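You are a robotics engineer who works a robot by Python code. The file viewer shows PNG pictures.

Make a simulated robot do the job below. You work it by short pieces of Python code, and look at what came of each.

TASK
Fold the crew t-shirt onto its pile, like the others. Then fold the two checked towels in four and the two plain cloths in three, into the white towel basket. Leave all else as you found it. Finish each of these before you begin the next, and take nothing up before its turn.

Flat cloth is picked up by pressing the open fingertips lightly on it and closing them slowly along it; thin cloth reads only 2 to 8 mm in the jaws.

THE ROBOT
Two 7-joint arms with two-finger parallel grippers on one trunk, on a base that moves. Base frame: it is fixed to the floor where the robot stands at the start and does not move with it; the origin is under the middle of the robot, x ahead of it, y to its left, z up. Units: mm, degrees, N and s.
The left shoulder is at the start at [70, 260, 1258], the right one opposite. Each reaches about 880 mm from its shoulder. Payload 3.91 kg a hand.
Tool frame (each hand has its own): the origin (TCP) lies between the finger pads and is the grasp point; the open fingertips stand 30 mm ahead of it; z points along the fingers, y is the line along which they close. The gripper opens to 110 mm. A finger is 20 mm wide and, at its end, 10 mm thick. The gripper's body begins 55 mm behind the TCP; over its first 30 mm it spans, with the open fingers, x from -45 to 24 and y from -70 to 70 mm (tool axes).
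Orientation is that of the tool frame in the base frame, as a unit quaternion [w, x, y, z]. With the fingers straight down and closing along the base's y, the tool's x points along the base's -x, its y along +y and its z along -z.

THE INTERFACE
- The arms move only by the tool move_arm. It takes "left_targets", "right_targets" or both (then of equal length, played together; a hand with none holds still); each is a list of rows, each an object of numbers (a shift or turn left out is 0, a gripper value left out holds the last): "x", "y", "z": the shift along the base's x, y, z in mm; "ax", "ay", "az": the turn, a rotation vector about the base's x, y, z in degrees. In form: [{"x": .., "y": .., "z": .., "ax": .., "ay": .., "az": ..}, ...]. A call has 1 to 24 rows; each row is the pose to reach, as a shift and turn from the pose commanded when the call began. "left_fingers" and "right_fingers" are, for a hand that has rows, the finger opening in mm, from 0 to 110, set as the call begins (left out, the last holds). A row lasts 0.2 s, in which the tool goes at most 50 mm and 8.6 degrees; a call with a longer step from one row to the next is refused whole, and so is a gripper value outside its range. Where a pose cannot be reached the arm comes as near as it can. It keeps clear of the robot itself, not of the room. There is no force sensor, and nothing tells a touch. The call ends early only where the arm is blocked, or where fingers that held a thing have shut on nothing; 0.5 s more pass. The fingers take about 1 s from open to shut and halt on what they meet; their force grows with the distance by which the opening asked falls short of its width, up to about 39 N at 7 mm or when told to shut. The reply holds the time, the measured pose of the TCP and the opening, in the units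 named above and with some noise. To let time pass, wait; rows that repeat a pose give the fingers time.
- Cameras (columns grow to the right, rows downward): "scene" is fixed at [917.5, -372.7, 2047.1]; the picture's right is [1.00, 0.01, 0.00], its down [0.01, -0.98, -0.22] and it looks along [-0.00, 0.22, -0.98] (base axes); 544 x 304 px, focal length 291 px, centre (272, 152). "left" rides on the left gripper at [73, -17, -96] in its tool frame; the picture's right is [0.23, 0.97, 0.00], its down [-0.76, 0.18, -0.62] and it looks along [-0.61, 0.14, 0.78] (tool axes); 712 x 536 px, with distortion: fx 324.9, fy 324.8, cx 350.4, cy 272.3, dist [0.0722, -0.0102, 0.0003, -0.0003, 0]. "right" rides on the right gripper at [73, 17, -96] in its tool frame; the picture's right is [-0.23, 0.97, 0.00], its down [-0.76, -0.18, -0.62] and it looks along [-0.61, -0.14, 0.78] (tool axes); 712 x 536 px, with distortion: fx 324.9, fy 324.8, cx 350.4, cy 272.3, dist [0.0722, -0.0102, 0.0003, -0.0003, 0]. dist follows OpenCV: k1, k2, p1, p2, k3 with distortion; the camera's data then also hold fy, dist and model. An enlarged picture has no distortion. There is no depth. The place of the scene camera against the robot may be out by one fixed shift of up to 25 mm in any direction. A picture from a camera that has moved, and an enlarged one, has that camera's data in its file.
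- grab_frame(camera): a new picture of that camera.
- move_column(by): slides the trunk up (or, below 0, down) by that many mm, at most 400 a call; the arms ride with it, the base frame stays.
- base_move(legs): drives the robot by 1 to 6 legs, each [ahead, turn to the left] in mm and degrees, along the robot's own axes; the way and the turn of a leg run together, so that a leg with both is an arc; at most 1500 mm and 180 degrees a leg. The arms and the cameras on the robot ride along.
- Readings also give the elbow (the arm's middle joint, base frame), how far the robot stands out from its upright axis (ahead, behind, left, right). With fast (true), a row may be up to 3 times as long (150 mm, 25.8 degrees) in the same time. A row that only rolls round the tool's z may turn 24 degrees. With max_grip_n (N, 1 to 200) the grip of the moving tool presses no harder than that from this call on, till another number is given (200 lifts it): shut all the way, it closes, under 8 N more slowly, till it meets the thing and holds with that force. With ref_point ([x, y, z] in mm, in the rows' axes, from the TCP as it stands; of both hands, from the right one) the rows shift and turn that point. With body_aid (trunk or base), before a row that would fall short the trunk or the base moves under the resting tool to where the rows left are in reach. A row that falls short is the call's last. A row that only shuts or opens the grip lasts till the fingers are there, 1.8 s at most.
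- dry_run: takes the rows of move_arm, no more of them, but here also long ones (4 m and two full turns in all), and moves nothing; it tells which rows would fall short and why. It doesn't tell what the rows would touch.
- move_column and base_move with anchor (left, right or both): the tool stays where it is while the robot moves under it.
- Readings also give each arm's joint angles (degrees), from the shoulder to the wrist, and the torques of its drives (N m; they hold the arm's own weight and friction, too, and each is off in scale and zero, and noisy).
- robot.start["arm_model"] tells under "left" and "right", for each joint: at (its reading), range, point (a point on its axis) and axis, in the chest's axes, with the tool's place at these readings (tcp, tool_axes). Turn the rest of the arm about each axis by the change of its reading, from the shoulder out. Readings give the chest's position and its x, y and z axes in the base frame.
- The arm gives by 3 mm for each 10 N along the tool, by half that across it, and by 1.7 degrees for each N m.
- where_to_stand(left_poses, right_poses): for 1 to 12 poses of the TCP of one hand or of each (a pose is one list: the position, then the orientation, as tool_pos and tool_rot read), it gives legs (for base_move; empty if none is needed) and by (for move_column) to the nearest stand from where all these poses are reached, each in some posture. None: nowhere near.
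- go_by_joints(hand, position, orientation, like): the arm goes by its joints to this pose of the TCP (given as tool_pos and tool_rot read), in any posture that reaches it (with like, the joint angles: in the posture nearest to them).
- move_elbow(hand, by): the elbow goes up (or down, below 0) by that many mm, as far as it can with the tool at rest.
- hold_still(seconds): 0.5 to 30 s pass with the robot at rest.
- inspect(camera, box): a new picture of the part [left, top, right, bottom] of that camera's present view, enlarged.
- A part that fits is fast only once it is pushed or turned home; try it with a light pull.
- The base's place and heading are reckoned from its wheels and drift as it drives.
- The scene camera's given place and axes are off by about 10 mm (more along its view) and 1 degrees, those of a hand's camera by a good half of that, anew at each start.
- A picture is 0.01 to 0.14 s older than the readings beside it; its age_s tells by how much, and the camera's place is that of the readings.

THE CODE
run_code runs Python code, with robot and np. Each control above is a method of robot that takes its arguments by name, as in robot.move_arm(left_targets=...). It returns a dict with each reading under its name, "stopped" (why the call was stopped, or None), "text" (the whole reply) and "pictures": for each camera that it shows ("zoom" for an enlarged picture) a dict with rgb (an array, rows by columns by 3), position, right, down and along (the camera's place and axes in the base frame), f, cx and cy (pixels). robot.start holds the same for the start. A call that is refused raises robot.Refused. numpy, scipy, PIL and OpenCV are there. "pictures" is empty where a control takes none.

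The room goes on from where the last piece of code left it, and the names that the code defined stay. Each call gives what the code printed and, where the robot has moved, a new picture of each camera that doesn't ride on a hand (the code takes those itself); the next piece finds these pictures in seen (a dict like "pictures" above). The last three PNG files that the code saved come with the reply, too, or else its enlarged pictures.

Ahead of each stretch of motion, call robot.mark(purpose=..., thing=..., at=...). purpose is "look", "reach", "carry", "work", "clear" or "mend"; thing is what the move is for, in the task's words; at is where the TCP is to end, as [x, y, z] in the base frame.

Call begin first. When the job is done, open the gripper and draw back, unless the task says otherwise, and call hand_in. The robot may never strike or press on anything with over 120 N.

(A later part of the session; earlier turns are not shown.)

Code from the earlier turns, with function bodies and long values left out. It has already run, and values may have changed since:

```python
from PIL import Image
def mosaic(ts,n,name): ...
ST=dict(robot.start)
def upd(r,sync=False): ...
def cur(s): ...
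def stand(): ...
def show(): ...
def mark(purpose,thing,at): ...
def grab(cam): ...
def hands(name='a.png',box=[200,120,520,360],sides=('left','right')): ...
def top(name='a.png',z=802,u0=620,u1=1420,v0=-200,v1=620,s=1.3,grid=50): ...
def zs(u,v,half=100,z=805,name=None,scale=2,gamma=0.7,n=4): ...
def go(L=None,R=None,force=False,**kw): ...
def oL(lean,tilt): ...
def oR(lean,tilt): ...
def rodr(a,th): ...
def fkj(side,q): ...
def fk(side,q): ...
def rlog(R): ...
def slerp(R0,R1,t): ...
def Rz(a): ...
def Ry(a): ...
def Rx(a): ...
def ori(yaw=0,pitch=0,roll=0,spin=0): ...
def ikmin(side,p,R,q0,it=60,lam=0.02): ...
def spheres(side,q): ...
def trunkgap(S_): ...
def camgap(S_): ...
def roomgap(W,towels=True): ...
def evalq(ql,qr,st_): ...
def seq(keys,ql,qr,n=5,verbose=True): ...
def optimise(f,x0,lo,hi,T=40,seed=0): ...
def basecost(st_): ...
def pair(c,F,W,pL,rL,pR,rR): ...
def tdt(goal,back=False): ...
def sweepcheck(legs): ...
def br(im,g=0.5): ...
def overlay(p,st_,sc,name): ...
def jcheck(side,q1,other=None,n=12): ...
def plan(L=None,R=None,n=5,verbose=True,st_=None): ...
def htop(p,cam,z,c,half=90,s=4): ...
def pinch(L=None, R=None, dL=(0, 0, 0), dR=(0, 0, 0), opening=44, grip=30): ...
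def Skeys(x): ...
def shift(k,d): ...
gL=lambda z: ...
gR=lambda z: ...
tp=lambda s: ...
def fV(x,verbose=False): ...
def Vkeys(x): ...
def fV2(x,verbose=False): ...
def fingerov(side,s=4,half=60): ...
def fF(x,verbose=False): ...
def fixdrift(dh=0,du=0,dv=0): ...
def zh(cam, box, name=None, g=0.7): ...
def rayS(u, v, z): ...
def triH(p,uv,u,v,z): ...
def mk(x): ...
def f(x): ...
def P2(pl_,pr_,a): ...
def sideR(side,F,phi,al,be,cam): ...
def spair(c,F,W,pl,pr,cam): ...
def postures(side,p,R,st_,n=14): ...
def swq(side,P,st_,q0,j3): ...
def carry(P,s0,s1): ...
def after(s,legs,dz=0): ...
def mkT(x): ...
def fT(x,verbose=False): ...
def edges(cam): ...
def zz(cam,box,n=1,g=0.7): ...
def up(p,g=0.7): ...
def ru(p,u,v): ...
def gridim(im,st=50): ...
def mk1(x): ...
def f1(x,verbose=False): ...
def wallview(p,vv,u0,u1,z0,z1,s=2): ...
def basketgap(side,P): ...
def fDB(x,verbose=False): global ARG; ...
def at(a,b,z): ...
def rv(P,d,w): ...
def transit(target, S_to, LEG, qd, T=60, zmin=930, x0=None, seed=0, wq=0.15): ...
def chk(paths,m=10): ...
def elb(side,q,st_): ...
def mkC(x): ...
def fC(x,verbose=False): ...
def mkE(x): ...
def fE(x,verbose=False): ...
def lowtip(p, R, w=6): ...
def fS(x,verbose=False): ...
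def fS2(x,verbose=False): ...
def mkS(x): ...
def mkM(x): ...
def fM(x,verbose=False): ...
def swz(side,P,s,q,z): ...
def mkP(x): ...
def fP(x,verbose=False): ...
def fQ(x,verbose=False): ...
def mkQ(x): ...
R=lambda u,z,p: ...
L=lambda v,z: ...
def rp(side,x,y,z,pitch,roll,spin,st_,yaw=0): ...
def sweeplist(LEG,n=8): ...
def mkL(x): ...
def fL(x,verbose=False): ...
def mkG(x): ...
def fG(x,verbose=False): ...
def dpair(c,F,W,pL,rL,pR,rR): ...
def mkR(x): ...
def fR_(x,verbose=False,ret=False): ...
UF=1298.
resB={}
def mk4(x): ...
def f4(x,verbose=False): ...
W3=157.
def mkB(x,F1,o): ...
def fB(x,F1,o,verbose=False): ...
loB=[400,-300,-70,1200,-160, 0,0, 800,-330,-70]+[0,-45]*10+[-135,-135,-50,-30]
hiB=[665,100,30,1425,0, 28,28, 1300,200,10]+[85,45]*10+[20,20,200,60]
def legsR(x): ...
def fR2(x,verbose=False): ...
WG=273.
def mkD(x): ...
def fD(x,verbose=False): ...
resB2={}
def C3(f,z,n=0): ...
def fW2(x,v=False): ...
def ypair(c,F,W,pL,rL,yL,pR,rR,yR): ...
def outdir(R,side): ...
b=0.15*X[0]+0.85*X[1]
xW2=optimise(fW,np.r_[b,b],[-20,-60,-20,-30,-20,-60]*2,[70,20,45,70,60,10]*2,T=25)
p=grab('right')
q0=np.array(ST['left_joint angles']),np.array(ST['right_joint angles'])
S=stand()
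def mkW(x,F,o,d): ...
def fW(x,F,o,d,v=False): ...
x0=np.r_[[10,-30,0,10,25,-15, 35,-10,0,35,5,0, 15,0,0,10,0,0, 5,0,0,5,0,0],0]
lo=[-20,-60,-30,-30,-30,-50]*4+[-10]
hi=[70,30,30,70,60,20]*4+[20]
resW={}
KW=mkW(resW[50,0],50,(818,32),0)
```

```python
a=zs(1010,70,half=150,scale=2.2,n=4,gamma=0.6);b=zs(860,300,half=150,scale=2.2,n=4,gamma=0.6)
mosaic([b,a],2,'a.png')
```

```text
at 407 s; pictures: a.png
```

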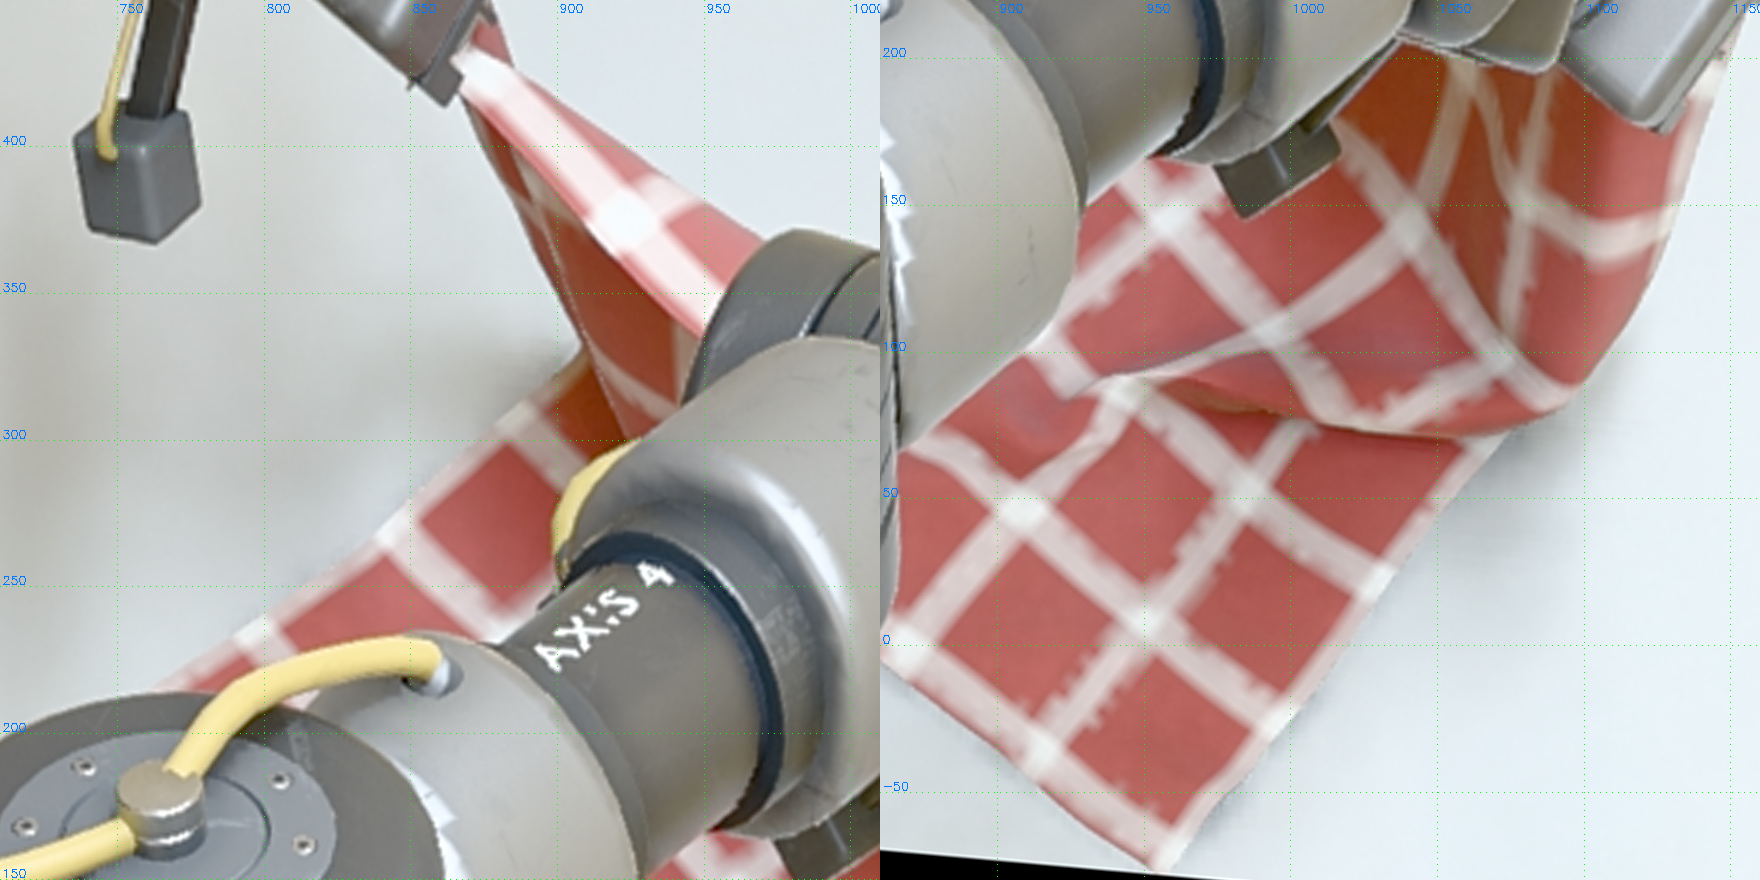

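```python
LEG=[(100,4.5)];sweepcheck(LEG);s1=after(stand(),LEG);print(carry(cur('right'),stand(),s1)[0],carry(cur('left'),stand(),s1)[0])
mark('mend','red checked towel',carry(cur('right'),stand(),s1)[0])
r=upd(robot.base_move(legs=[list(l) for l in LEG]),True);fixdrift(0.1);show()
top('a.png',z=802,u0=620,u1=1260,v0=-150,v1=490,s=1.4)
```

```text
legs [(100, 4.5)] room gap 139 column u 391 end [373.  -63.9  34.6]
[1126.2  223.7 1037.9] [ 903.9  384.3 1038.7]
l pos [ 903.3  389.7 1036.9] err [0. 0. 0.] z-axis [ 29  34 -89] w 1.6 q [ 78  -2 -97  49 -65 -29 158] elbow [ 608  371 1337]
r pos [1124.5  229.2 1035.5] err [0. 0. 0.] z-axis [ 29  41 -86] w 2.1 q [  82   11 -116   40  -36    6  108] elbow [ 909  -57 1351]
stand [ 373.5  -60.1   34.8 1417.3] t 409.2
at 409 s; pictures: scene, a.png
```

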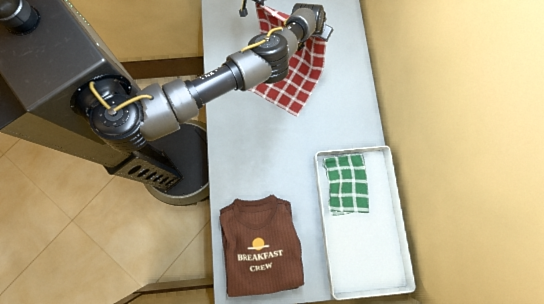

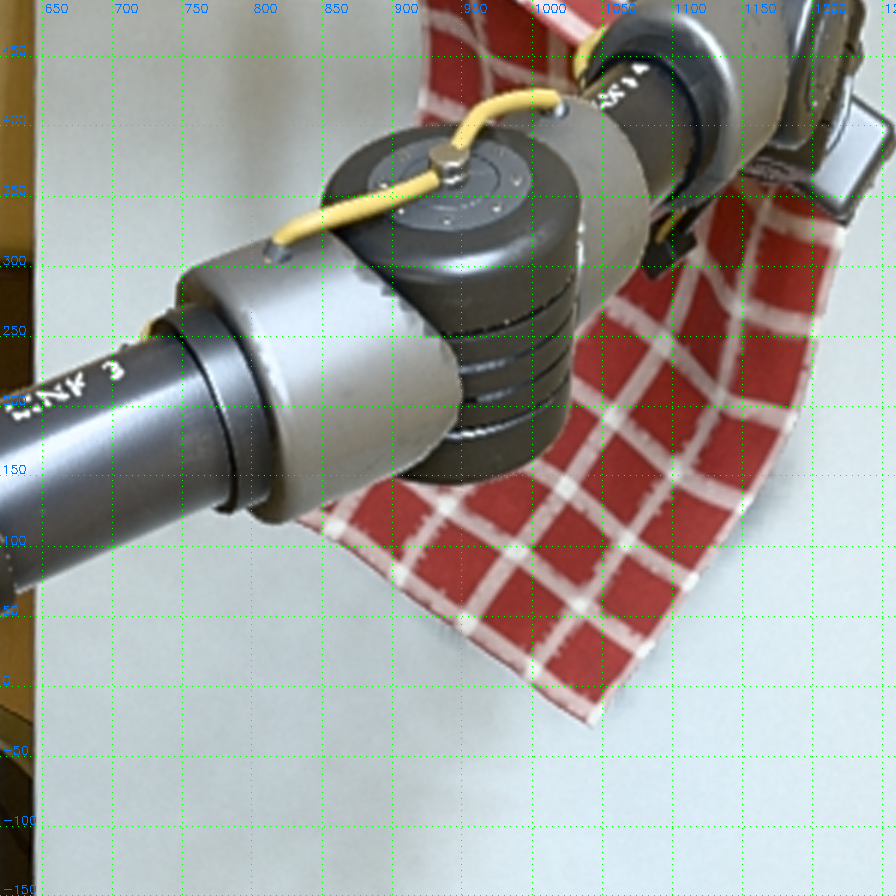

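```python
q0=np.array(ST['left_joint angles']),np.array(ST['right_joint angles']);S=stand()
F1=55;o=(900,72);f_=Rz(F1)@[1,0,0];n_=Rz(F1)@[0,1,0]
def C3(f,z,n=0): return np.array([o[0],o[1],z])+f_*f+n_*n
def mkW(x):
    return [(S,cur('left'),cur('right')),(S,*ypair(C3(222,1000,12),F1,WG,*x[0:6])),(S,*ypair(C3(130,920,0),F1,WG,*x[6:12])),(S,*ypair(C3(58,850),F1,WG,*x[12:18])),(S,*ypair(C3(14,806),F1,WG,*x[18:24]))]
def fW(x,v=False):
    K=mkW(x);c,out=seq(K,*q0,n=4,verbose=v);X=np.array(x[:24]).reshape(-1,6)
    w=np.array([0.03,0.05,0.2,0.4])[:,None]
    return c+(w*np.abs(X)).sum()+sum(3*max(0,-6-q[1]) for a in out for q in a)
x0=np.r_[[22,-2,0,24,0,0, 10,0,0,10,0,0, 3,-3,0,3,0,0, 2,-3,0,0,0,0]]
xW3=optimise(fW,x0,[-20,-60,-30,-30,-30,-50]*4,[70,30,30,70,60,20]*4,T=35);print(np.round(xW3).astype(int).reshape(-1,6));c=fW(xW3,True);assert c<25
KW=mkW(xW3)
mark('work','red checked towel',KW[4][2][0])
go(L=[k[1] for k in KW[1:4]],R=[k[2] for k in KW[1:4]],step=24,astep=6)
top('a.png',z=802,u0=660,u1=1300,v0=-150,v1=490,s=1.4)
hands('c.png',box=[0,0,712,536])
```

```text
evals 1865 cost 9.7
[[ 23  -3  -1  25  -1   0]
 [  0 -10  -4   4  -2   0]
 [  2 -10   0   0   0   0]
 [  0 -11   0   1   0   0]]
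[ 374  -60   35 1417] L [ 78  -2 -97  49 -65 -29 157] R [  81   10 -116   37  -36    8  108] {'gap': 146, 'trunk': 57, 'cam': 104, 'room': 132, 'lim': 15, 'j4': 37} err 0 jump 0
[ 374  -60   35 1417] L [ 77  -5 -95  51 -69 -29 162] R [  83   17 -116   48  -41    4  110] {'gap': 145, 'trunk': 50, 'cam': 105, 'room': 137, 'lim': 10, 'j4': 40} err 0 jump 3
[ 374  -60   35 1417] L [ 68  -5 -91  44 -66 -12 152] R [  77    9 -126   32  -53   21  105] {'gap': 149, 'trunk': 47, 'cam': 99, 'room': 148, 'lim': 12, 'j4': 31} err 0 jump 6
[ 374  -60   35 1417] L [ 59  -5 -93  53 -59 -23 160] R [  71   16 -123   42  -50   13  106] {'gap': 159, 'trunk': 44, 'cam': 100, 'room': 157, 'lim': 11, 'j4': 35} err 0 jump 3
[ 374  -60   35 1417] L [ 53  -6 -95  52 -54 -24 159] R [  67   21 -122   49  -45    6  107] {'gap': 162, 'trunk': 39, 'cam': 103, 'room': 120, 'lim': 12, 'j4': 44} err 0 jump 2
l pos [815.9 198.  881.4] err [-0.9 -2.   1.8] z-axis [ 15  -7 -99] w 1.6 q [ 56  -5 -86  52 -62 -28 156] elbow [ 573  323 1210]
r pos [1043.9   38.9  882. ] err [-1.1 -2.2  2. ] z-axis [   1    1 -100] w 2.1 q [  72   18 -122   45  -50   12  106] elbow [ 912 -107 1287]
stand [ 373.8  -59.9   34.7 1417.1] t 413.2
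at 413 s; pictures: scene, a.png, c.png
```

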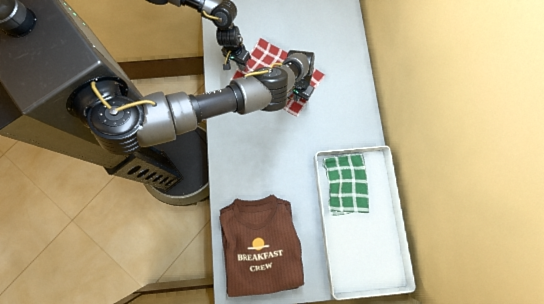

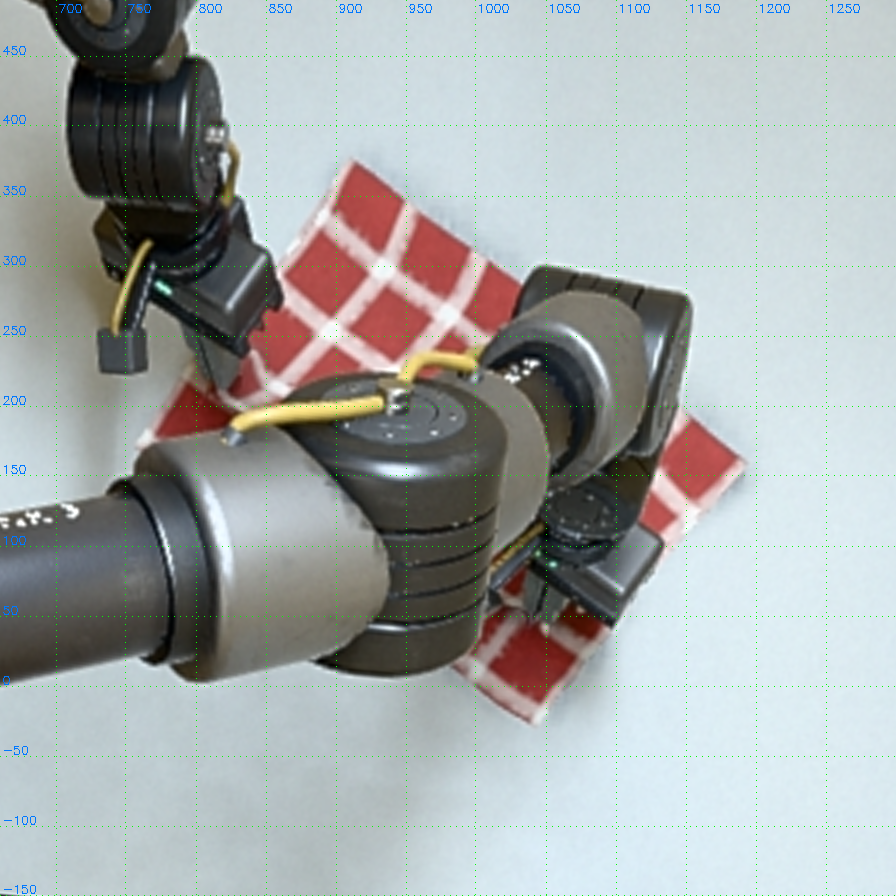

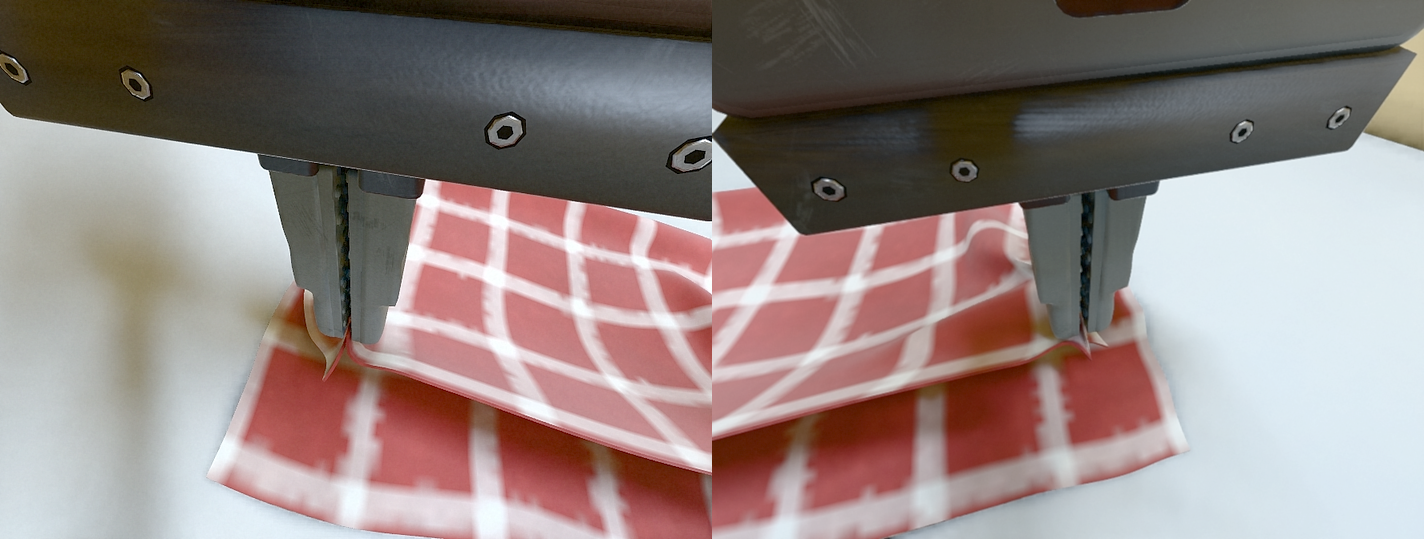

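```python
pl=grab('left');pr=grab('right')
mosaic([htop(pl,'left',801,(780,180),half=70,s=5),htop(pr,'right',801,(1030,-5),half=70,s=5)],2,'a.png')
print(tp('left'),tp('right'),KW[4][1][0]+30*KW[4][1][1][:,2],KW[4][2][0]+30*KW[4][2][1][:,2])
hands('b.png',box=[260,130,460,280])
```

```text
[821.5 197.8 850. ] [1045.1   41.2  850. ] [796.2 161.8 806. ] [1019.8    5.2  806. ]
at 413 s; pictures: a.png, b.png
```

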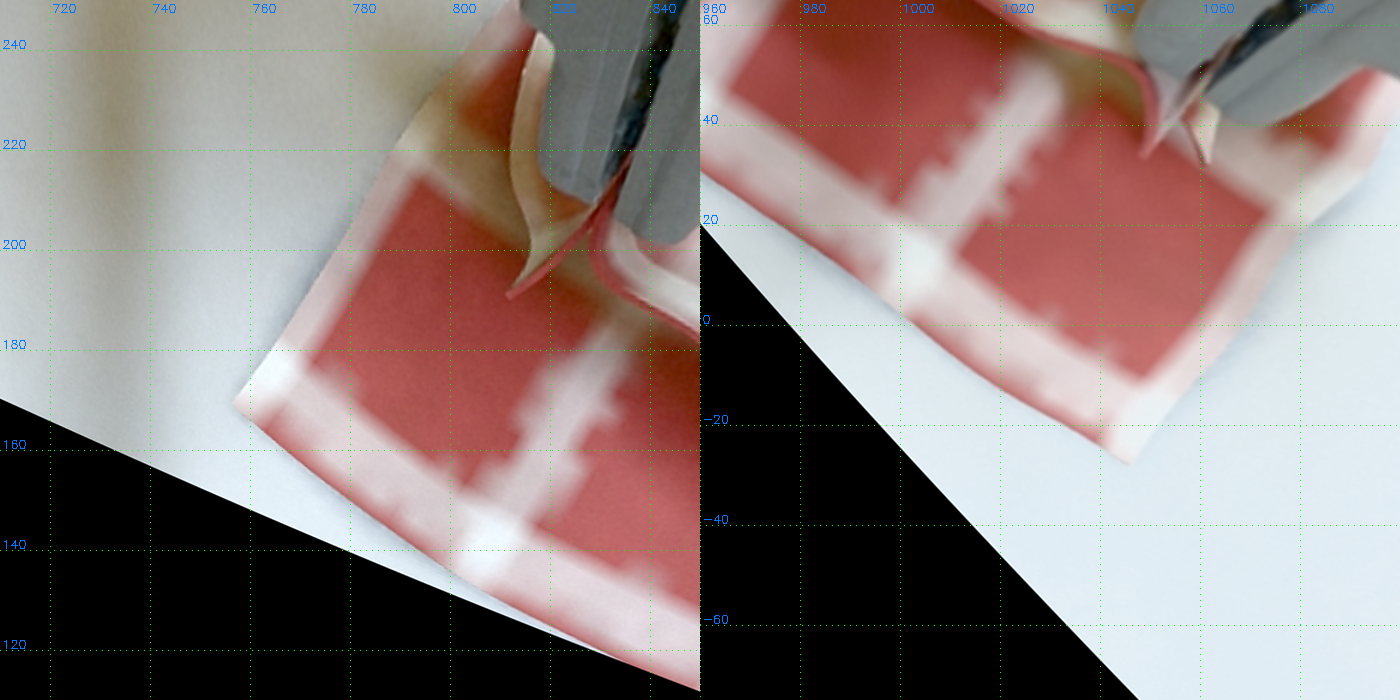

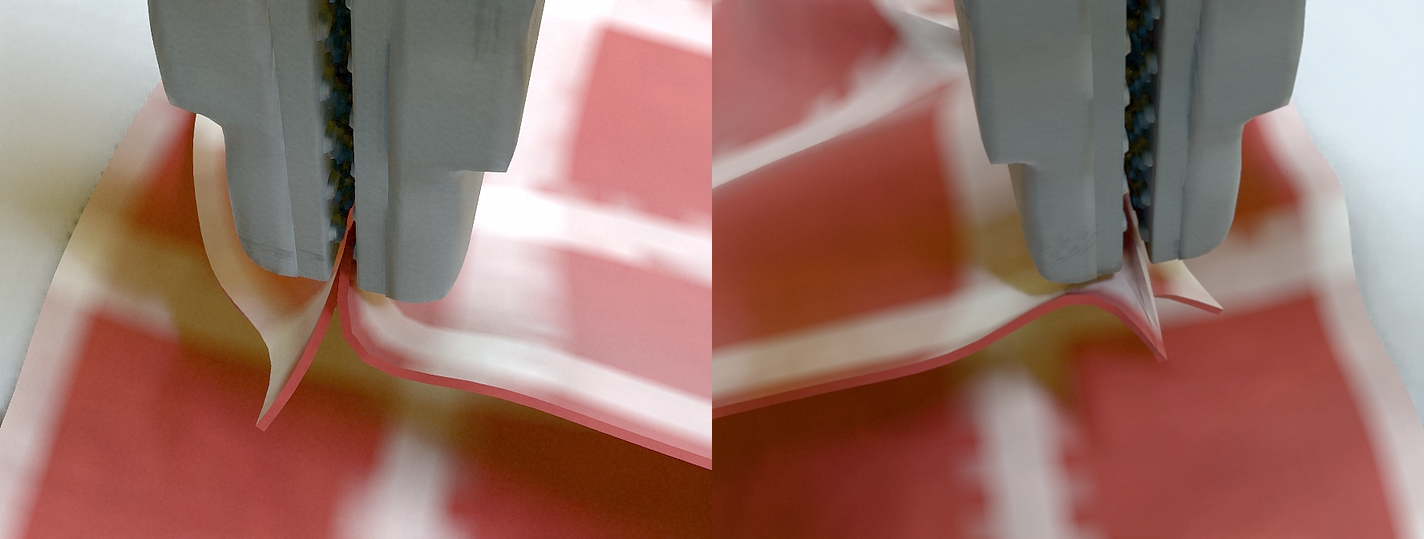

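```python
F1=55.7;o=(901.5,70.5);f_=Rz(F1)@[1,0,0];n_=Rz(F1)@[0,1,0]
def endp(f,z,dw,w=6):
    return lowtip(C3(f,z,WG/2+dw),ori(F1,2,-5,0),w),lowtip(C3(f,z,-WG/2-dw),ori(F1,1,0,0),w)
E0=endp(24,818,0);E1=endp(15,802.5,0);E2=endp(15,802.5,11,24);E3=endp(15,850,11,24)
plan(L=[e[0] for e in (E0,E1,E2,E3)],R=[e[1] for e in (E0,E1,E2,E3)])
mark('work','red checked towel',E1[1][0])
go(L=[E0[0],E1[0]],R=[E0[1],E1[1]],step=[16,9],astep=5)
hands('b.png',box=[200,100,520,340])
```

```text
[ 374  -60   35 1417] L [ 56  -4 -86  52 -61 -28 155] R [  71   16 -123   42  -50   13  106] {'gap': 161, 'trunk': 44, 'cam': 102, 'room': 164, 'lim': 16, 'j4': 42} err 0 jump 0
[ 374  -60   35 1417] L [ 53 -10 -89  45 -61 -31 156] R [  68   20 -122   49  -46    8  107] {'gap': 152, 'trunk': 30, 'cam': 103, 'room': 135, 'lim': 13, 'j4': 43} err 0 jump 1
[ 374  -60   35 1417] L [ 51 -11 -90  43 -59 -30 155] R [  67   20 -122   48  -44    7  106] {'gap': 152, 'trunk': 27, 'cam': 104, 'room': 119, 'lim': 11, 'j4': 43} err 0 jump 0
[ 374  -60   35 1417] L [ 51  -9 -90  47 -60 -32 157] R [  66   20 -123   46  -44    9  105] {'gap': 157, 'trunk': 28, 'cam': 104, 'room': 119, 'lim': 12, 'j4': 43} err 0 jump 0
[ 374  -60   35 1417] L [ 54  -6 -86  58 -69 -35 165] R [  73   25 -121   58  -48    5  108] {'gap': 174, 'trunk': 34, 'cam': 104, 'room': 129, 'lim': 6, 'j4': 48} err 0 jump 2
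l pos [793.8 158.6 837.8] err [-0.6 -1.8  4.1] z-axis [  10   -2 -100] w 1.6 q [ 50 -11 -85  43 -59 -34 152] elbow [ 571  273 1184]
r pos [1020.6    4.5  837.5] err [-1.8 -1.1  4.8] z-axis [   2    1 -100] w 2.1 q [  67   22 -121   50  -45    6  106] elbow [ 911 -139 1261]
stand [ 373.8  -59.9   34.8 1417.7] t 414.7
at 415 s; pictures: scene, b.png
```

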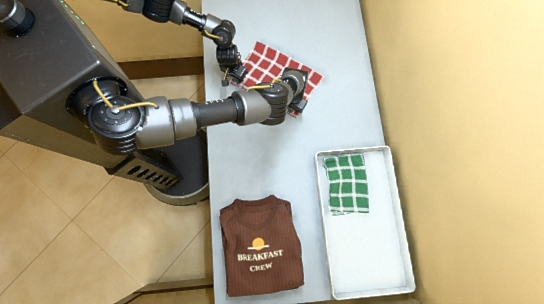

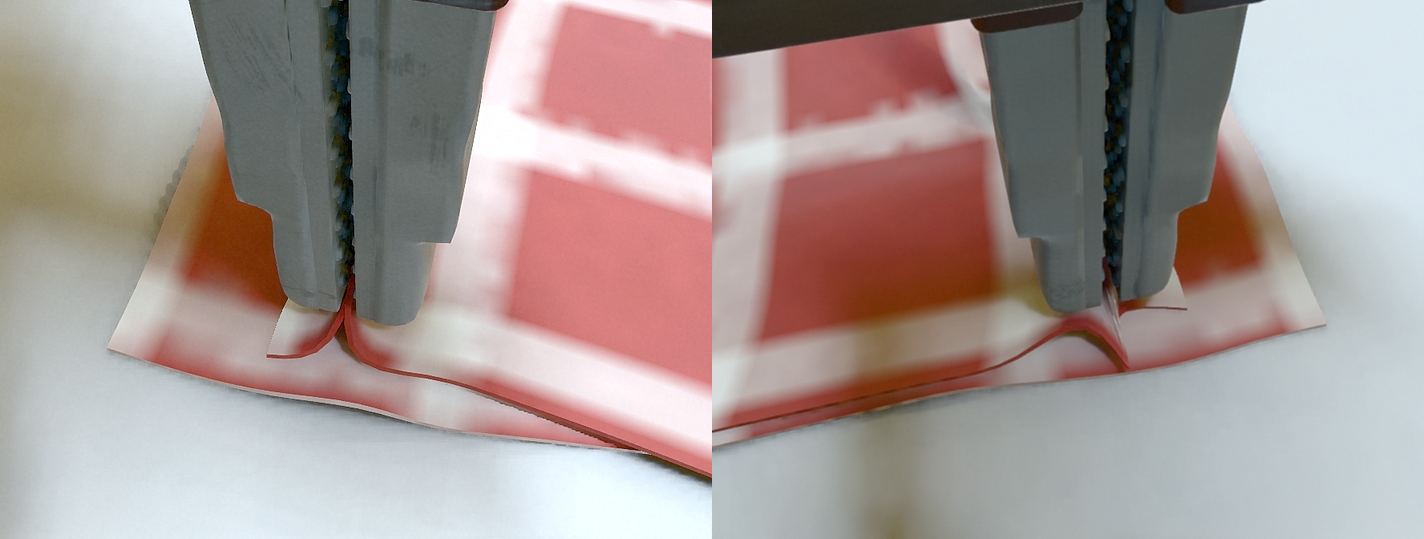

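```python
E2=endp(14,803,12,26);E3=endp(14,850,12,26)
mark('clear','red checked towel',E3[1][0])
go(L=[E1[0],E2[0],E2[0]],R=[E1[1],E2[1],E2[1]],lf=26,rf=26,step=14,force=True)
hands('a.png',box=[200,100,520,340])
```

```text
l pos [782.3 164.6 836.4] err [-1.6 -1.7  1.3] z-axis [   9   -2 -100] w 25.8 q [ 49  -9 -85  48 -61 -36 154] elbow [ 562  287 1179]
r pos [1030.1   -4.6  835.6] err [-1.7 -2.5  2.4] z-axis [   1    2 -100] w 26.0 q [  67   22 -121   48  -44    7  104] elbow [ 912 -142 1260]
stand [ 373.8  -59.9   34.7 1417.4] t 416.5
at 417 s; pictures: scene, a.png
```

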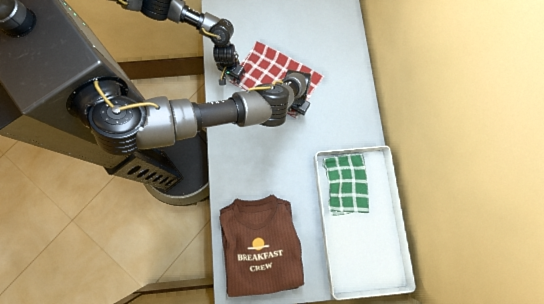

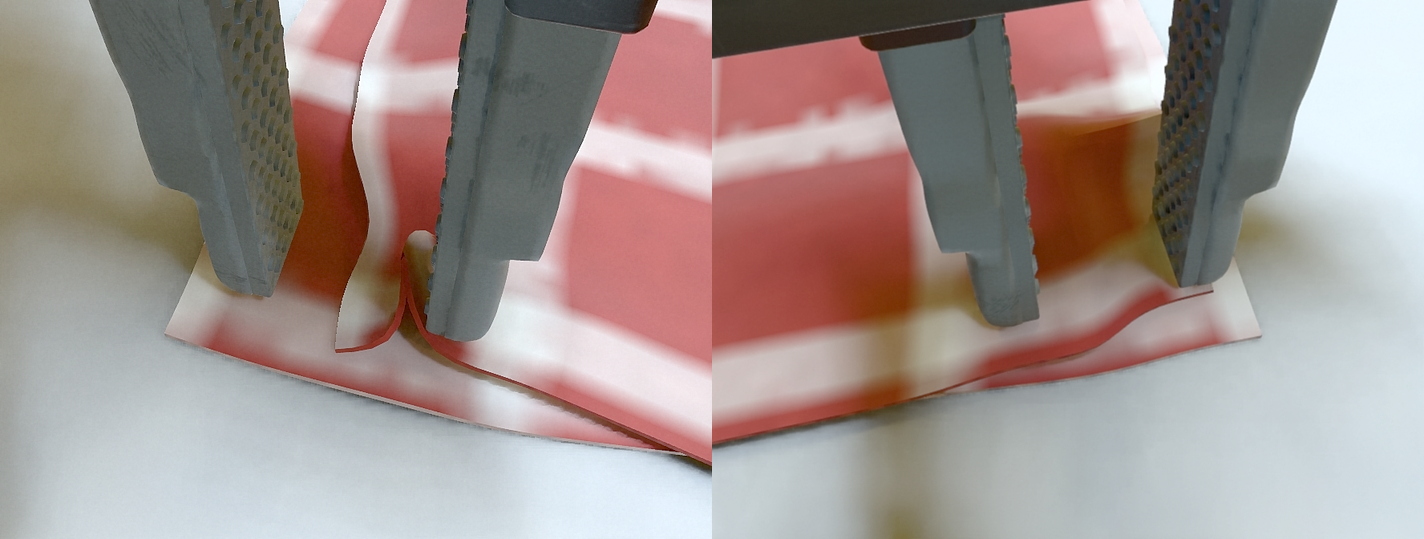

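```python
mark('mend','red checked towel',E2[0][0])
A=endp(14,806.5,2.5,7)[0];B=endp(14,800,2.5,7)[0];Cc=endp(14,800.3,14,30)[0];Rp=endp(14,801,12,26)[1]
go(L=[A,B],R=[E2[1],Rp],lf=7,step=[5,4],force=True)
hands('a.png',box=[200,100,520,340])
go(L=[Cc,Cc],R=[Rp,Rp],lf=30,step=14,force=True)
hands('b.png',box=[200,100,520,340])
```

```text
l pos [790.1 159.2 833.4] err [-1.7 -1.8  2.1] z-axis [   9   -1 -100] w 6.7 q [ 48 -11 -82  43 -60 -37 150] elbow [ 566  272 1177]
r pos [1030.3   -4.4  833.8] err [-1.5 -2.3  2.6] z-axis [   1    2 -100] w 26.0 q [  66   22 -121   47  -44    8  104] elbow [ 911 -141 1258]
stand [ 373.8  -59.9   34.7 1416.9] t 418.0
l pos [780.1 166.  834.8] err [-2.2 -1.5  2.2] z-axis [   9   -1 -100] w 29.7 q [ 48  -8 -82  48 -61 -39 152] elbow [ 557  287 1172]
r pos [1030.6   -4.4  833.6] err [-1.2 -2.3  2.4] z-axis [   1    2 -100] w 26.0 q [  66   22 -121   47  -44    8  104] elbow [ 911 -141 1258]
stand [ 373.8  -59.9   34.7 1416.8] t 418.8
at 419 s; pictures: scene, a.png, b.png
```

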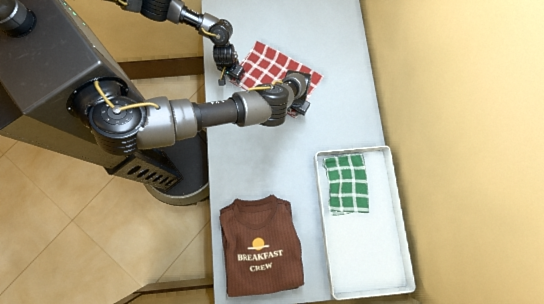

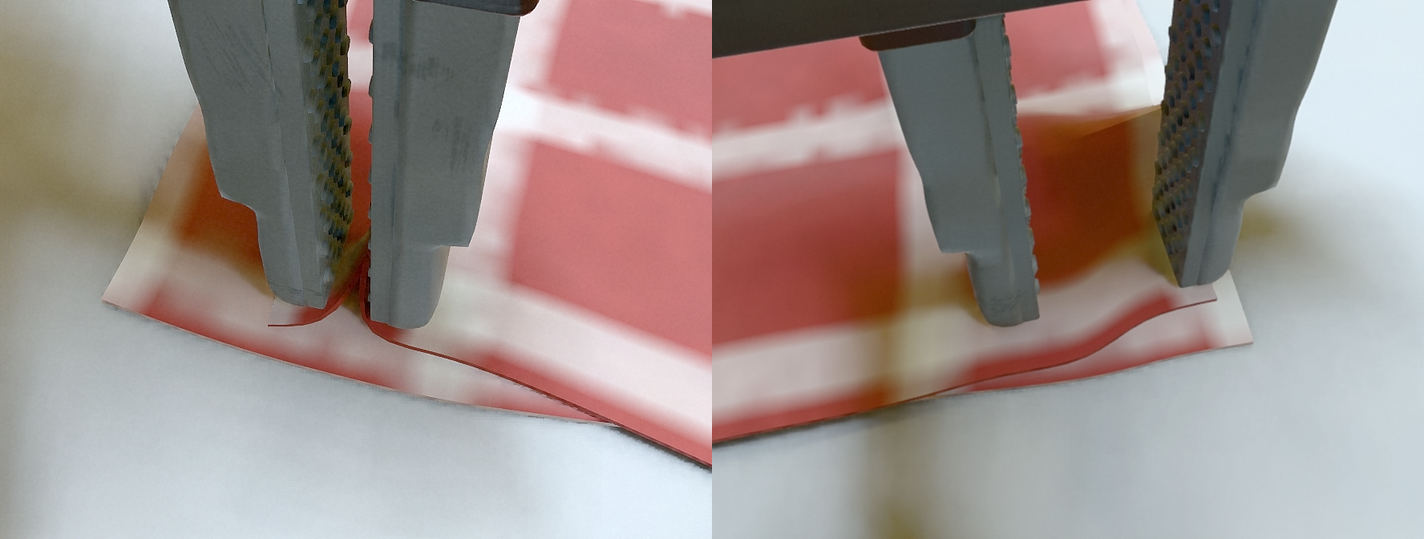

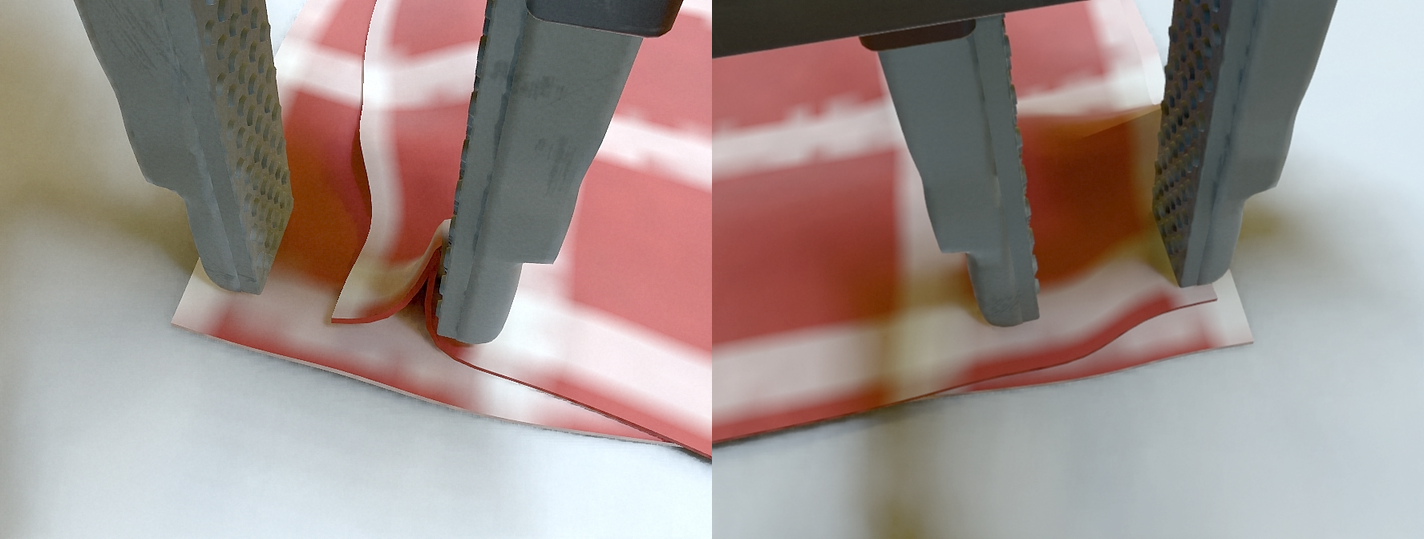

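```python
oB=np.array(o)+20*f_[:2]
lo_=np.array(loB,float);hi_=np.array(hiB,float);hi_[1]=350;lo_[33]=-50;lo_[32]=-100
resB3=[]
for sd,x0 in enumerate([resB[50].copy(),resB2['a'].copy()]):
    x0[:3]=[575,10,-12];x0[32]=60;x0[33]=-12
    x=optimise(lambda x:fB(x,F1,oB),np.clip(x0,lo_,hi_),lo_,hi_,T=100,seed=sd)
    print(np.round(x).astype(int).tolist());fB(x,F1,oB,True);resB3.append(x)
```

```text
evals 3190 cost 42.2
[565, 0, -3, 1378, -68, 28, 27, 1200, -222, -31, 55, -11, 64, 19, 71, -17, 80, 1, 71, -12, 59, 14, 30, -6, 38, 5, 44, -31, 24, 32, -42, -77, 54, -20]
[ 565    0   -3 1378] L [ 32  28 -42  87 -56 -45  67] R [ 30  -5 -65  79 -17 -99 110] {'gap': 55, 'trunk': 33, 'cam': 76, 'room': 152, 'lim': 16, 'j4': 79} err 0 jump 0
[ 565    0   -3 1378] L [ 29  26 -46  78 -42 -41  55] R [ 31  -5 -71  68 -15 -89 114] {'gap': 55, 'trunk': 32, 'cam': 80, 'room': 99, 'lim': 17, 'j4': 68} err 0 jump 4
[ 565    0   -3 1378] L [ 29  47 -23 108 -70  -1  78] R [  20   -2  -54  121  -19 -101   98] {'gap': 86, 'trunk': 35, 'cam': 67, 'room': 51, 'lim': 13, 'j4': 91} err 0 jump 22
[ 565    0   -3 1378] L [ 66   0 -46  81 -60 -49  89] R [ 30  23 -21 131 -13 -93  55] {'gap': 85, 'trunk': 60, 'cam': 43, 'room': 104, 'lim': 8, 'j4': 80} err 0 jump 19
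[ 618  -12  -23 1378] L [ 66   0 -46  81 -60 -49  89] R [ 30  23 -21 131 -13 -93  55] {'gap': 83, 'trunk': 60, 'cam': 43, 'room': 132, 'lim': 11, 'j4': 80} err 0 jump 2
[ 618  -12  -23 1378] L [ 72  11 -70  89 -23 -83 100] R [ 48  11 -22  83 -25 -38  38] {'gap': 56, 'trunk': 67, 'cam': 56, 'room': 80, 'lim': 25, 'j4': 83} err 0 jump 19
[ 618  -12  -23 1309] L [ 72  11 -70  89 -23 -83 100] R [ 48  11 -22  83 -25 -38  38] {'gap': 63, 'trunk': 81, 'cam': 83, 'room': 80, 'lim': 32, 'j4': 83} err 0 jump 0
[ 618  -12  -23 1309] L [  64   -2 -106   94  -13 -107  127] R [ 23  27 -12 103 -56 -32  59] {'gap': 67, 'trunk': 52, 'cam': 77, 'room': 56, 'lim': 8, 'j4': 93} err 0 jump 13
[ 618  -12  -23 1309] L [ 52  -6 -53  44 -26 -64  95] R [ 51   6 -30  37 -36 -33  35] {'gap': 50, 'trunk': 41, 'cam': 85, 'room': 46, 'lim': 16, 'j4': 36} err 0 jump 31
basket gaps [187.  97.  15.] [-215. -210. -233. -413. -485. -450. -450. -496. -420.]
evals 3368 cost 43.1
[569, 10, -7, 1370, -103, 25, 28, 1218, -90, -26, 70, -23, 74, 19, 56, -31, 68, -13, 43, -28, 58, 2, 24, -7, 42, 2, 48, -31, 47, 30, -25, -3, 46, -17]
[ 569   10   -7 1370] L [ 26  25 -26  89 -68 -53  69] R [ 30  -6 -67  79 -15 -99 107] {'gap': 55, 'trunk': 28, 'cam': 74, 'room': 157, 'lim': 15, 'j4': 79} err 0 jump 0
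[ 569   10   -7 1370] L [ 23  25 -31  82 -51 -49  54] R [ 31  -7 -73  68 -13 -89 110] {'gap': 55, 'trunk': 26, 'cam': 78, 'room': 99, 'lim': 16, 'j4': 68} err 0 jump 6
[ 569   10   -7 1370] L [ 14  43  -3 116 -75  -7  78] R [  49    1  -92  119  -17 -106  123] {'gap': 84, 'trunk': 46, 'cam': 76, 'room': 88, 'lim': 8, 'j4': 90} err 0 jump 21
[ 569   10   -7 1370] L [ 45  15 -18 101 -60 -37  69] R [ 67  26 -76 121 -21 -94 104] {'gap': 109, 'trunk': 73, 'cam': 71, 'room': 122, 'lim': 8, 'j4': 101} err 0 jump 12
[ 614   -3  -24 1370] L [ 45  15 -18 101 -60 -37  69] R [ 67  26 -76 121 -21 -94 104] {'gap': 107, 'trunk': 88, 'cam': 76, 'room': 114, 'lim': 20, 'j4': 101} err 0 jump 1
[ 614   -3  -24 1370] L [ 61   1 -23  87 -55 -77  91] R [ 71  17 -51  80 -34 -56  74] {'gap': 65, 'trunk': 64, 'cam': 78, 'room': 78, 'lim': 23, 'j4': 79} err 0 jump 17
[ 614   -3  -24 1267] L [ 61   1 -23  87 -55 -77  91] R [ 71  17 -51  80 -34 -56  74] {'gap': 65, 'trunk': 64, 'cam': 82, 'room': 78, 'lim': 23, 'j4': 79} err 0 jump 0
[ 614   -3  -24 1267] L [ 35  -2 -40 107 -56 -92 112] R [ 40  41 -45 112 -38 -43  79] {'gap': 72, 'trunk': 44, 'cam': 78, 'room': 59, 'lim': 18, 'j4': 94} err 0 jump 14
[ 614   -3  -24 1267] L [ 56  -6 -44  43 -41 -67 101] R [ 57  12 -55  47 -37 -27  60] {'gap': 49, 'trunk': 45, 'cam': 86, 'room': 44, 'lim': 16, 'j4': 43} err 0 jump 29
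basket gaps [188.  94.  15.] [-212. -207. -270. -436. -530. -493. -493. -566. -452.]
at 419 s; pictures: none, as the robot has not moved
```

```python
VB=-356;S=stand()
def mkB2(x):
    y=np.array(x,float).copy();s3=after(S,[(x[0],x[2])]);y[:4]=s3
    K=mkB(y,F1,oB);s4=K[-1][0]
    K[-1]=(s4,lowtip((UF-18,VB+W3/2,811),ori(0,x[22],x[23],0)),lowtip((UF-18,VB-W3/2,811),ori(0,x[24],x[25],0)))
    return K
def fB2(x,verbose=False):
    K=mkB2(x)
    q=swq('left',K[0][1],K[0][0],[50,10,-70,70,-20,-40,60],x[30]),swq('right',K[0][2],K[0][0],[30,0,-40,70,-30,-70,90],x[31])
    c,out=seq(K,*q,n=3,verbose=verbose)
    c+=basecost(K[0][0])+basecost(K[-1][0])+0.01*abs(x[4])+0.01*abs(x[32])+0.05*abs(x[33])+0.3*(abs(x[22]-x[5])+abs(x[24]-x[6]))+0.5*(abs(x[23])+abs(x[25]))+0.03*np.abs(x[[11,13,15,17,19,21,27,29]]).sum()
    c+=0.2*(np.maximum(0,x[[11,15,19,27]]).sum()+np.maximum(0,-x[[13,17,21,29]]).sum())+0.1*(x[5]+x[6])
    for ql,qr in out: c+=sum(3*max(0,-6-q[1]) for q in (ql,qr))
    g=[min(basketgap('left',k[1]),basketgap('right',k[2])) for k in (K[1],K[-2],K[-1])]
    c+=3*sum(max(0,12-a) for a in g)
    E=np.array([elb('right',a[1],k[0]) for a,k in zip(out,K)]);c+=0.4*np.maximum(0,-570-E[:,1]).sum()
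    if verbose: print('basket gaps',np.round(g),np.round(E[:,1]));fB2.out=out
    return c
lo2=lo_.copy();hi2=hi_.copy();lo2[[0,2]]=[120,-70];hi2[[0,2]]=[280,-20];lo2[4]=-220;lo2[33]=-45;hi2[32]=260
resB4=[]
for sd,x0 in enumerate(resB3):
    x0=x0.copy();x0[0]=205;x0[2]=-42;x0[4]-=50
    x=optimise(fB2,np.clip(x0,lo2,hi2),lo2,hi2,T=130,seed=sd)
    print(np.round(x).astype(int).tolist());fB2(x,True);resB4.append(x)
```

```text
evals 4408 cost 65.1
[204, 140, -36, 1316, -130, 28, 25, 1191, -219, -32, 59, -10, 63, 21, 55, -9, 81, 1, 49, -8, 58, 15, 31, -12, 42, 0, 53, -20, 23, 25, -13, -123, 54, -19]
[ 566   -3   -2 1417] L [ 24  20 -29  79 -50 -49  46] R [ 29  -4 -65  73 -19 -93 114] {'gap': 55, 'trunk': 34, 'cam': 79, 'room': 158, 'lim': 18, 'j4': 73} err 0 jump 0
[ 566   -3   -2 1417] L [ 24  18 -35  68 -37 -42  36] R [ 31  -6 -72  60 -16 -81 116] {'gap': 55, 'trunk': 29, 'cam': 80, 'room': 100, 'lim': 17, 'j4': 60} err 0 jump 4
[ 566   -3   -2 1417] L [ 12  37 -10 111 -63 -16  62] R [  20   -3  -54  115  -22 -103  104] {'gap': 75, 'trunk': 32, 'cam': 69, 'room': 85, 'lim': 12, 'j4': 84} err 0 jump 23
[ 566   -3   -2 1417] L [ 53  -4 -38  85 -48 -56  66] R [ 25  28 -22 132 -17 -88  64] {'gap': 87, 'trunk': 48, 'cam': 53, 'room': 133, 'lim': 8, 'j4': 84} err 0 jump 18
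[ 619  -13  -21 1417] L [ 53  -4 -37  85 -48 -56  66] R [ 25  28 -22 132 -17 -88  64] {'gap': 85, 'trunk': 48, 'cam': 55, 'room': 147, 'lim': 10, 'j4': 84} err 0 jump 2
[ 619  -13  -21 1417] L [ 68  -6 -43  74 -29 -94  84] R [ 51  18 -27  86 -24 -37  46] {'gap': 52, 'trunk': 48, 'cam': 64, 'room': 79, 'lim': 17, 'j4': 74} err 0 jump 18
[ 619  -13  -21 1287] L [ 68  -6 -43  74 -29 -94  84] R [ 51  18 -27  86 -24 -37  46] {'gap': 54, 'trunk': 50, 'cam': 64, 'room': 79, 'lim': 17, 'j4': 74} err 0 jump 0
[ 619  -13  -21 1287] L [  47   -6  -66   94  -25 -106  105] R [ 26  37 -19 106 -53 -26  69] {'gap': 60, 'trunk': 39, 'cam': 61, 'room': 58, 'lim': 8, 'j4': 85} err 0 jump 14
[ 619  -13  -21 1287] L [ 51  -6 -55  46 -24 -58  94] R [ 46  12 -37  51 -30 -34  42] {'gap': 53, 'trunk': 41, 'cam': 78, 'room': 39, 'lim': 17, 'j4': 46} err 0 jump 24
basket gaps [185.  97.   5.] [-215. -202. -226. -437. -497. -485. -485. -545. -441.]
evals 4675 cost 59.8
[206, 3, -36, 1425, -118, 28, 28, 1221, 35, -19, 66, -6, 68, 16, 50, -25, 66, -11, 36, -27, 48, 7, 28, -13, 41, 0, 45, -3, 47, 23, -19, -80, 51, -21]
[ 568   -2   -2 1417] L [ 25  21 -33  79 -49 -48  49] R [ 30  -4 -70  74 -13 -93 112] {'gap': 55, 'trunk': 36, 'cam': 81, 'room': 157, 'lim': 19, 'j4': 74} err 0 jump 0
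[ 568   -2   -2 1417] L [ 25  20 -38  69 -37 -41  39] R [ 31  -6 -76  61 -10 -82 115] {'gap': 55, 'trunk': 29, 'cam': 82, 'room': 99, 'lim': 17, 'j4': 60} err 0 jump 4
[ 568   -2   -2 1417] L [ 17  37 -22 126 -69 -50  89] R [  48    3  -95  113  -13 -107  124] {'gap': 61, 'trunk': 49, 'cam': 76, 'room': 89, 'lim': 8, 'j4': 83} err 0 jump 22
[ 568   -2   -2 1417] L [ 39  20 -21 110 -54 -56  73] R [ 65  15 -79 111 -17 -96 102] {'gap': 70, 'trunk': 67, 'cam': 72, 'room': 105, 'lim': 9, 'j4': 110} err 0 jump 12
[ 618  -12  -22 1417] L [ 39  20 -21 110 -54 -56  73] R [ 65  15 -79 111 -17 -96 102] {'gap': 68, 'trunk': 86, 'cam': 73, 'room': 109, 'lim': 17, 'j4': 110} err 0 jump 1
[ 618  -12  -22 1417] L [ 62  -4 -25  80 -55 -82  94] R [ 67  19 -47  82 -36 -55  73] {'gap': 55, 'trunk': 55, 'cam': 77, 'room': 77, 'lim': 19, 'j4': 80} err 0 jump 14
[ 618  -12  -22 1298] L [ 62  -4 -25  80 -55 -82  94] R [ 67  19 -47  82 -36 -55  73] {'gap': 59, 'trunk': 55, 'cam': 81, 'room': 77, 'lim': 19, 'j4': 80} err 0 jump 0
[ 618  -12  -22 1298] L [ 33  -5 -36 102 -58 -89 111] R [ 40  38 -36 106 -59 -38  86] {'gap': 70, 'trunk': 35, 'cam': 77, 'room': 79, 'lim': 14, 'j4': 90} err 0 jump 14
[ 618  -12  -22 1298] L [ 55  -5 -58  41 -33 -53 104] R [ 51  11 -50  44 -30 -28  51] {'gap': 53, 'trunk': 45, 'cam': 93, 'room': 55, 'lim': 18, 'j4': 41} err 0 jump 27
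basket gaps [188.  94.   6.] [-217. -202. -262. -340. -470. -506. -506. -565. -442.]
at 419 s; pictures: none, as the robot has not moved
```

```python
xB2=resB4[0].copy();xB2[5]=xB2[6]=26;fB2(xB2,True);KB2=mkB2(xB2);qd=fB2.out[0]
LEG=[(204,-36)];S_to=after(stand(),LEG)
KT,xT=transit((KB2[0][1],KB2[0][2]),S_to,LEG,qd,T=90,zmin=880)
for k in KT: print(k[1][0],k[2][0])
```

```text
[ 566   -3   -2 1417] L [ 25  19 -29  78 -52 -50  48] R [ 30  -4 -66  73 -19 -93 114] {'gap': 55, 'trunk': 35, 'cam': 79, 'room': 160, 'lim': 18, 'j4': 73} err 0 jump 0
[ 566   -3   -2 1417] L [ 25  18 -35  67 -39 -43  38] R [ 31  -6 -73  60 -15 -81 117] {'gap': 55, 'trunk': 29, 'cam': 79, 'room': 102, 'lim': 17, 'j4': 60} err 0 jump 4
[ 566   -3   -2 1417] L [ 12  37 -10 111 -64 -16  62] R [  20   -3  -55  115  -22 -103  103] {'gap': 75, 'trunk': 33, 'cam': 69, 'room': 87, 'lim': 12, 'j4': 84} err 0 jump 23
[ 566   -3   -2 1417] L [ 52  -4 -37  85 -48 -56  66] R [ 25  28 -22 132 -16 -88  64] {'gap': 87, 'trunk': 48, 'cam': 53, 'room': 133, 'lim': 8, 'j4': 84} err 0 jump 18
[ 619  -13  -21 1417] L [ 52  -4 -37  85 -48 -56  66] R [ 25  28 -22 132 -16 -88  64] {'gap': 85, 'trunk': 48, 'cam': 55, 'room': 145, 'lim': 10, 'j4': 84} err 0 jump 2
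[ 619  -13  -21 1417] L [ 68  -6 -43  75 -29 -94  83] R [ 50  18 -27  86 -24 -37  46] {'gap': 52, 'trunk': 48, 'cam': 63, 'room': 79, 'lim': 17, 'j4': 74} err 0 jump 18
[ 619  -13  -21 1287] L [ 68  -6 -43  75 -29 -94  83] R [ 50  18 -27  86 -24 -37  46] {'gap': 54, 'trunk': 50, 'cam': 63, 'room': 79, 'lim': 17, 'j4': 74} err 0 jump 0
[ 619  -13  -21 1287] L [  47   -5  -66   94  -25 -106  105] R [ 26  37 -19 106 -53 -26  68] {'gap': 60, 'trunk': 39, 'cam': 61, 'room': 58, 'lim': 8, 'j4': 85} err 0 jump 14
[ 619  -13  -21 1287] L [ 51  -6 -55  46 -24 -59  93] R [ 46  12 -37  51 -30 -35  42] {'gap': 53, 'trunk': 41, 'cam': 77, 'room': 39, 'lim': 17, 'j4': 46} err 0 jump 24
basket gaps [186.  97.   5.] [-215. -202. -227. -439. -499. -484. -484. -544. -441.]
evals 4305 cost 40.6
[-154, -28, 138, -60, 18, 43, 7, -37, 17, -37, -25, 43, -8, 10, 90, -49, 17, -6, 11, 51, 47, 16, 9, -2]
[ 374  -60   35 1417] L [ 48  -8 -82  48 -60 -38 151] R [  66   21 -121   45  -44    8  104] {'gap': 178, 'trunk': 34, 'cam': 104, 'room': 118, 'lim': 15, 'j4': 45} err 0 jump 0
[ 374  -60   35 1417] L [ 38  26 -46  85 -75  11 162] R [  66   25 -113   90  -24  -45  121] {'gap': 134, 'trunk': 53, 'cam': 100, 'room': 86, 'lim': 8, 'j4': 58} err 0 jump 13
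[ 374  -60   35 1417] L [  1  41 -31 123 -29 -25 122] R [  52   -2 -119   80  -28  -97  121] {'gap': 85, 'trunk': 47, 'cam': 83, 'room': 85, 'lim': 9, 'j4': 79} err 0 jump 14
[ 566   -2   -1 1417] L [  1  41 -31 123 -29 -25 122] R [  52   -2 -119   80  -28  -97  121] {'gap': 86, 'trunk': 47, 'cam': 83, 'room': 78, 'lim': 17, 'j4': 79} err 0 jump 0
[ 566   -2   -1 1417] L [ 38  28 -58  79 -46 -38  68] R [ 29  -4 -65  74 -19 -93 114] {'gap': 55, 'trunk': 36, 'cam': 83, 'room': 77, 'lim': 18, 'j4': 73} err 0 jump 13
sweep gap 73
[782.3 167.5 832.6] [1031.8   -2.1  831.2]
[ 697.8  241.9 1019.1] [911.9 149.2 914.3]
[ 629.9  296.7 1024.8] [770.7 199.3 904.4]
[ 982.8  135.8 1024.8] [1039.4  -25.8  904.4]
[1136.7  163.6  887. ] [1032.5   10.8  887. ]
at 419 s; pictures: none, as the robot has not moved
```

```python
mark('reach','red checked towel',KT[4][2][0])
L0=(cur('left')[0]+[-3,3,28],cur('left')[1]);R0=(cur('right')[0]+[-3,5,26],cur('right')[1])
go(L=[L0,KT[1][1],KT[2][1]],R=[R0,KT[1][2],KT[2][2]],lf=34,rf=34,step=[20,45,45],astep=8)
sweepcheck(LEG)
```

```text
l pos [ 627.8  294.8 1026.3] err [-2.  -2.   1.5] z-axis [ 84 -25 -48] w 33.6 q [  1  41 -32 124 -28 -26 122] elbow [ 171  410 1123]
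r pos [769.1 197.9 906.7] err [-1.6 -1.3  2.3] z-axis [ 83  35 -44] w 34.0 q [  52   -2 -120   81  -27  -98  121] elbow [ 792  -36 1172]
stand [ 373.8  -59.9   34.8 1417. ] t 423.7
legs [(204, -36)] room gap 72 column u 518 end [565.9  -1.9  -1.2]
at 424 s; pictures: scene
```

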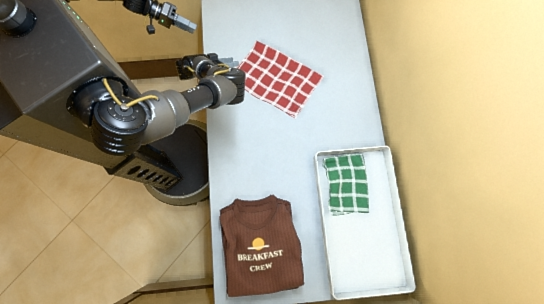

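```python
a=zs(965,170,half=250,scale=2.6,n=4,gamma=0.7,z=803);Image.fromarray(a).save('a.png')
a=zs(1230,-380,half=220,scale=2.0,n=4,gamma=0.8,z=815);Image.fromarray(a).save('b.png')
```

```text
at 424 s; pictures: a.png, b.png
```

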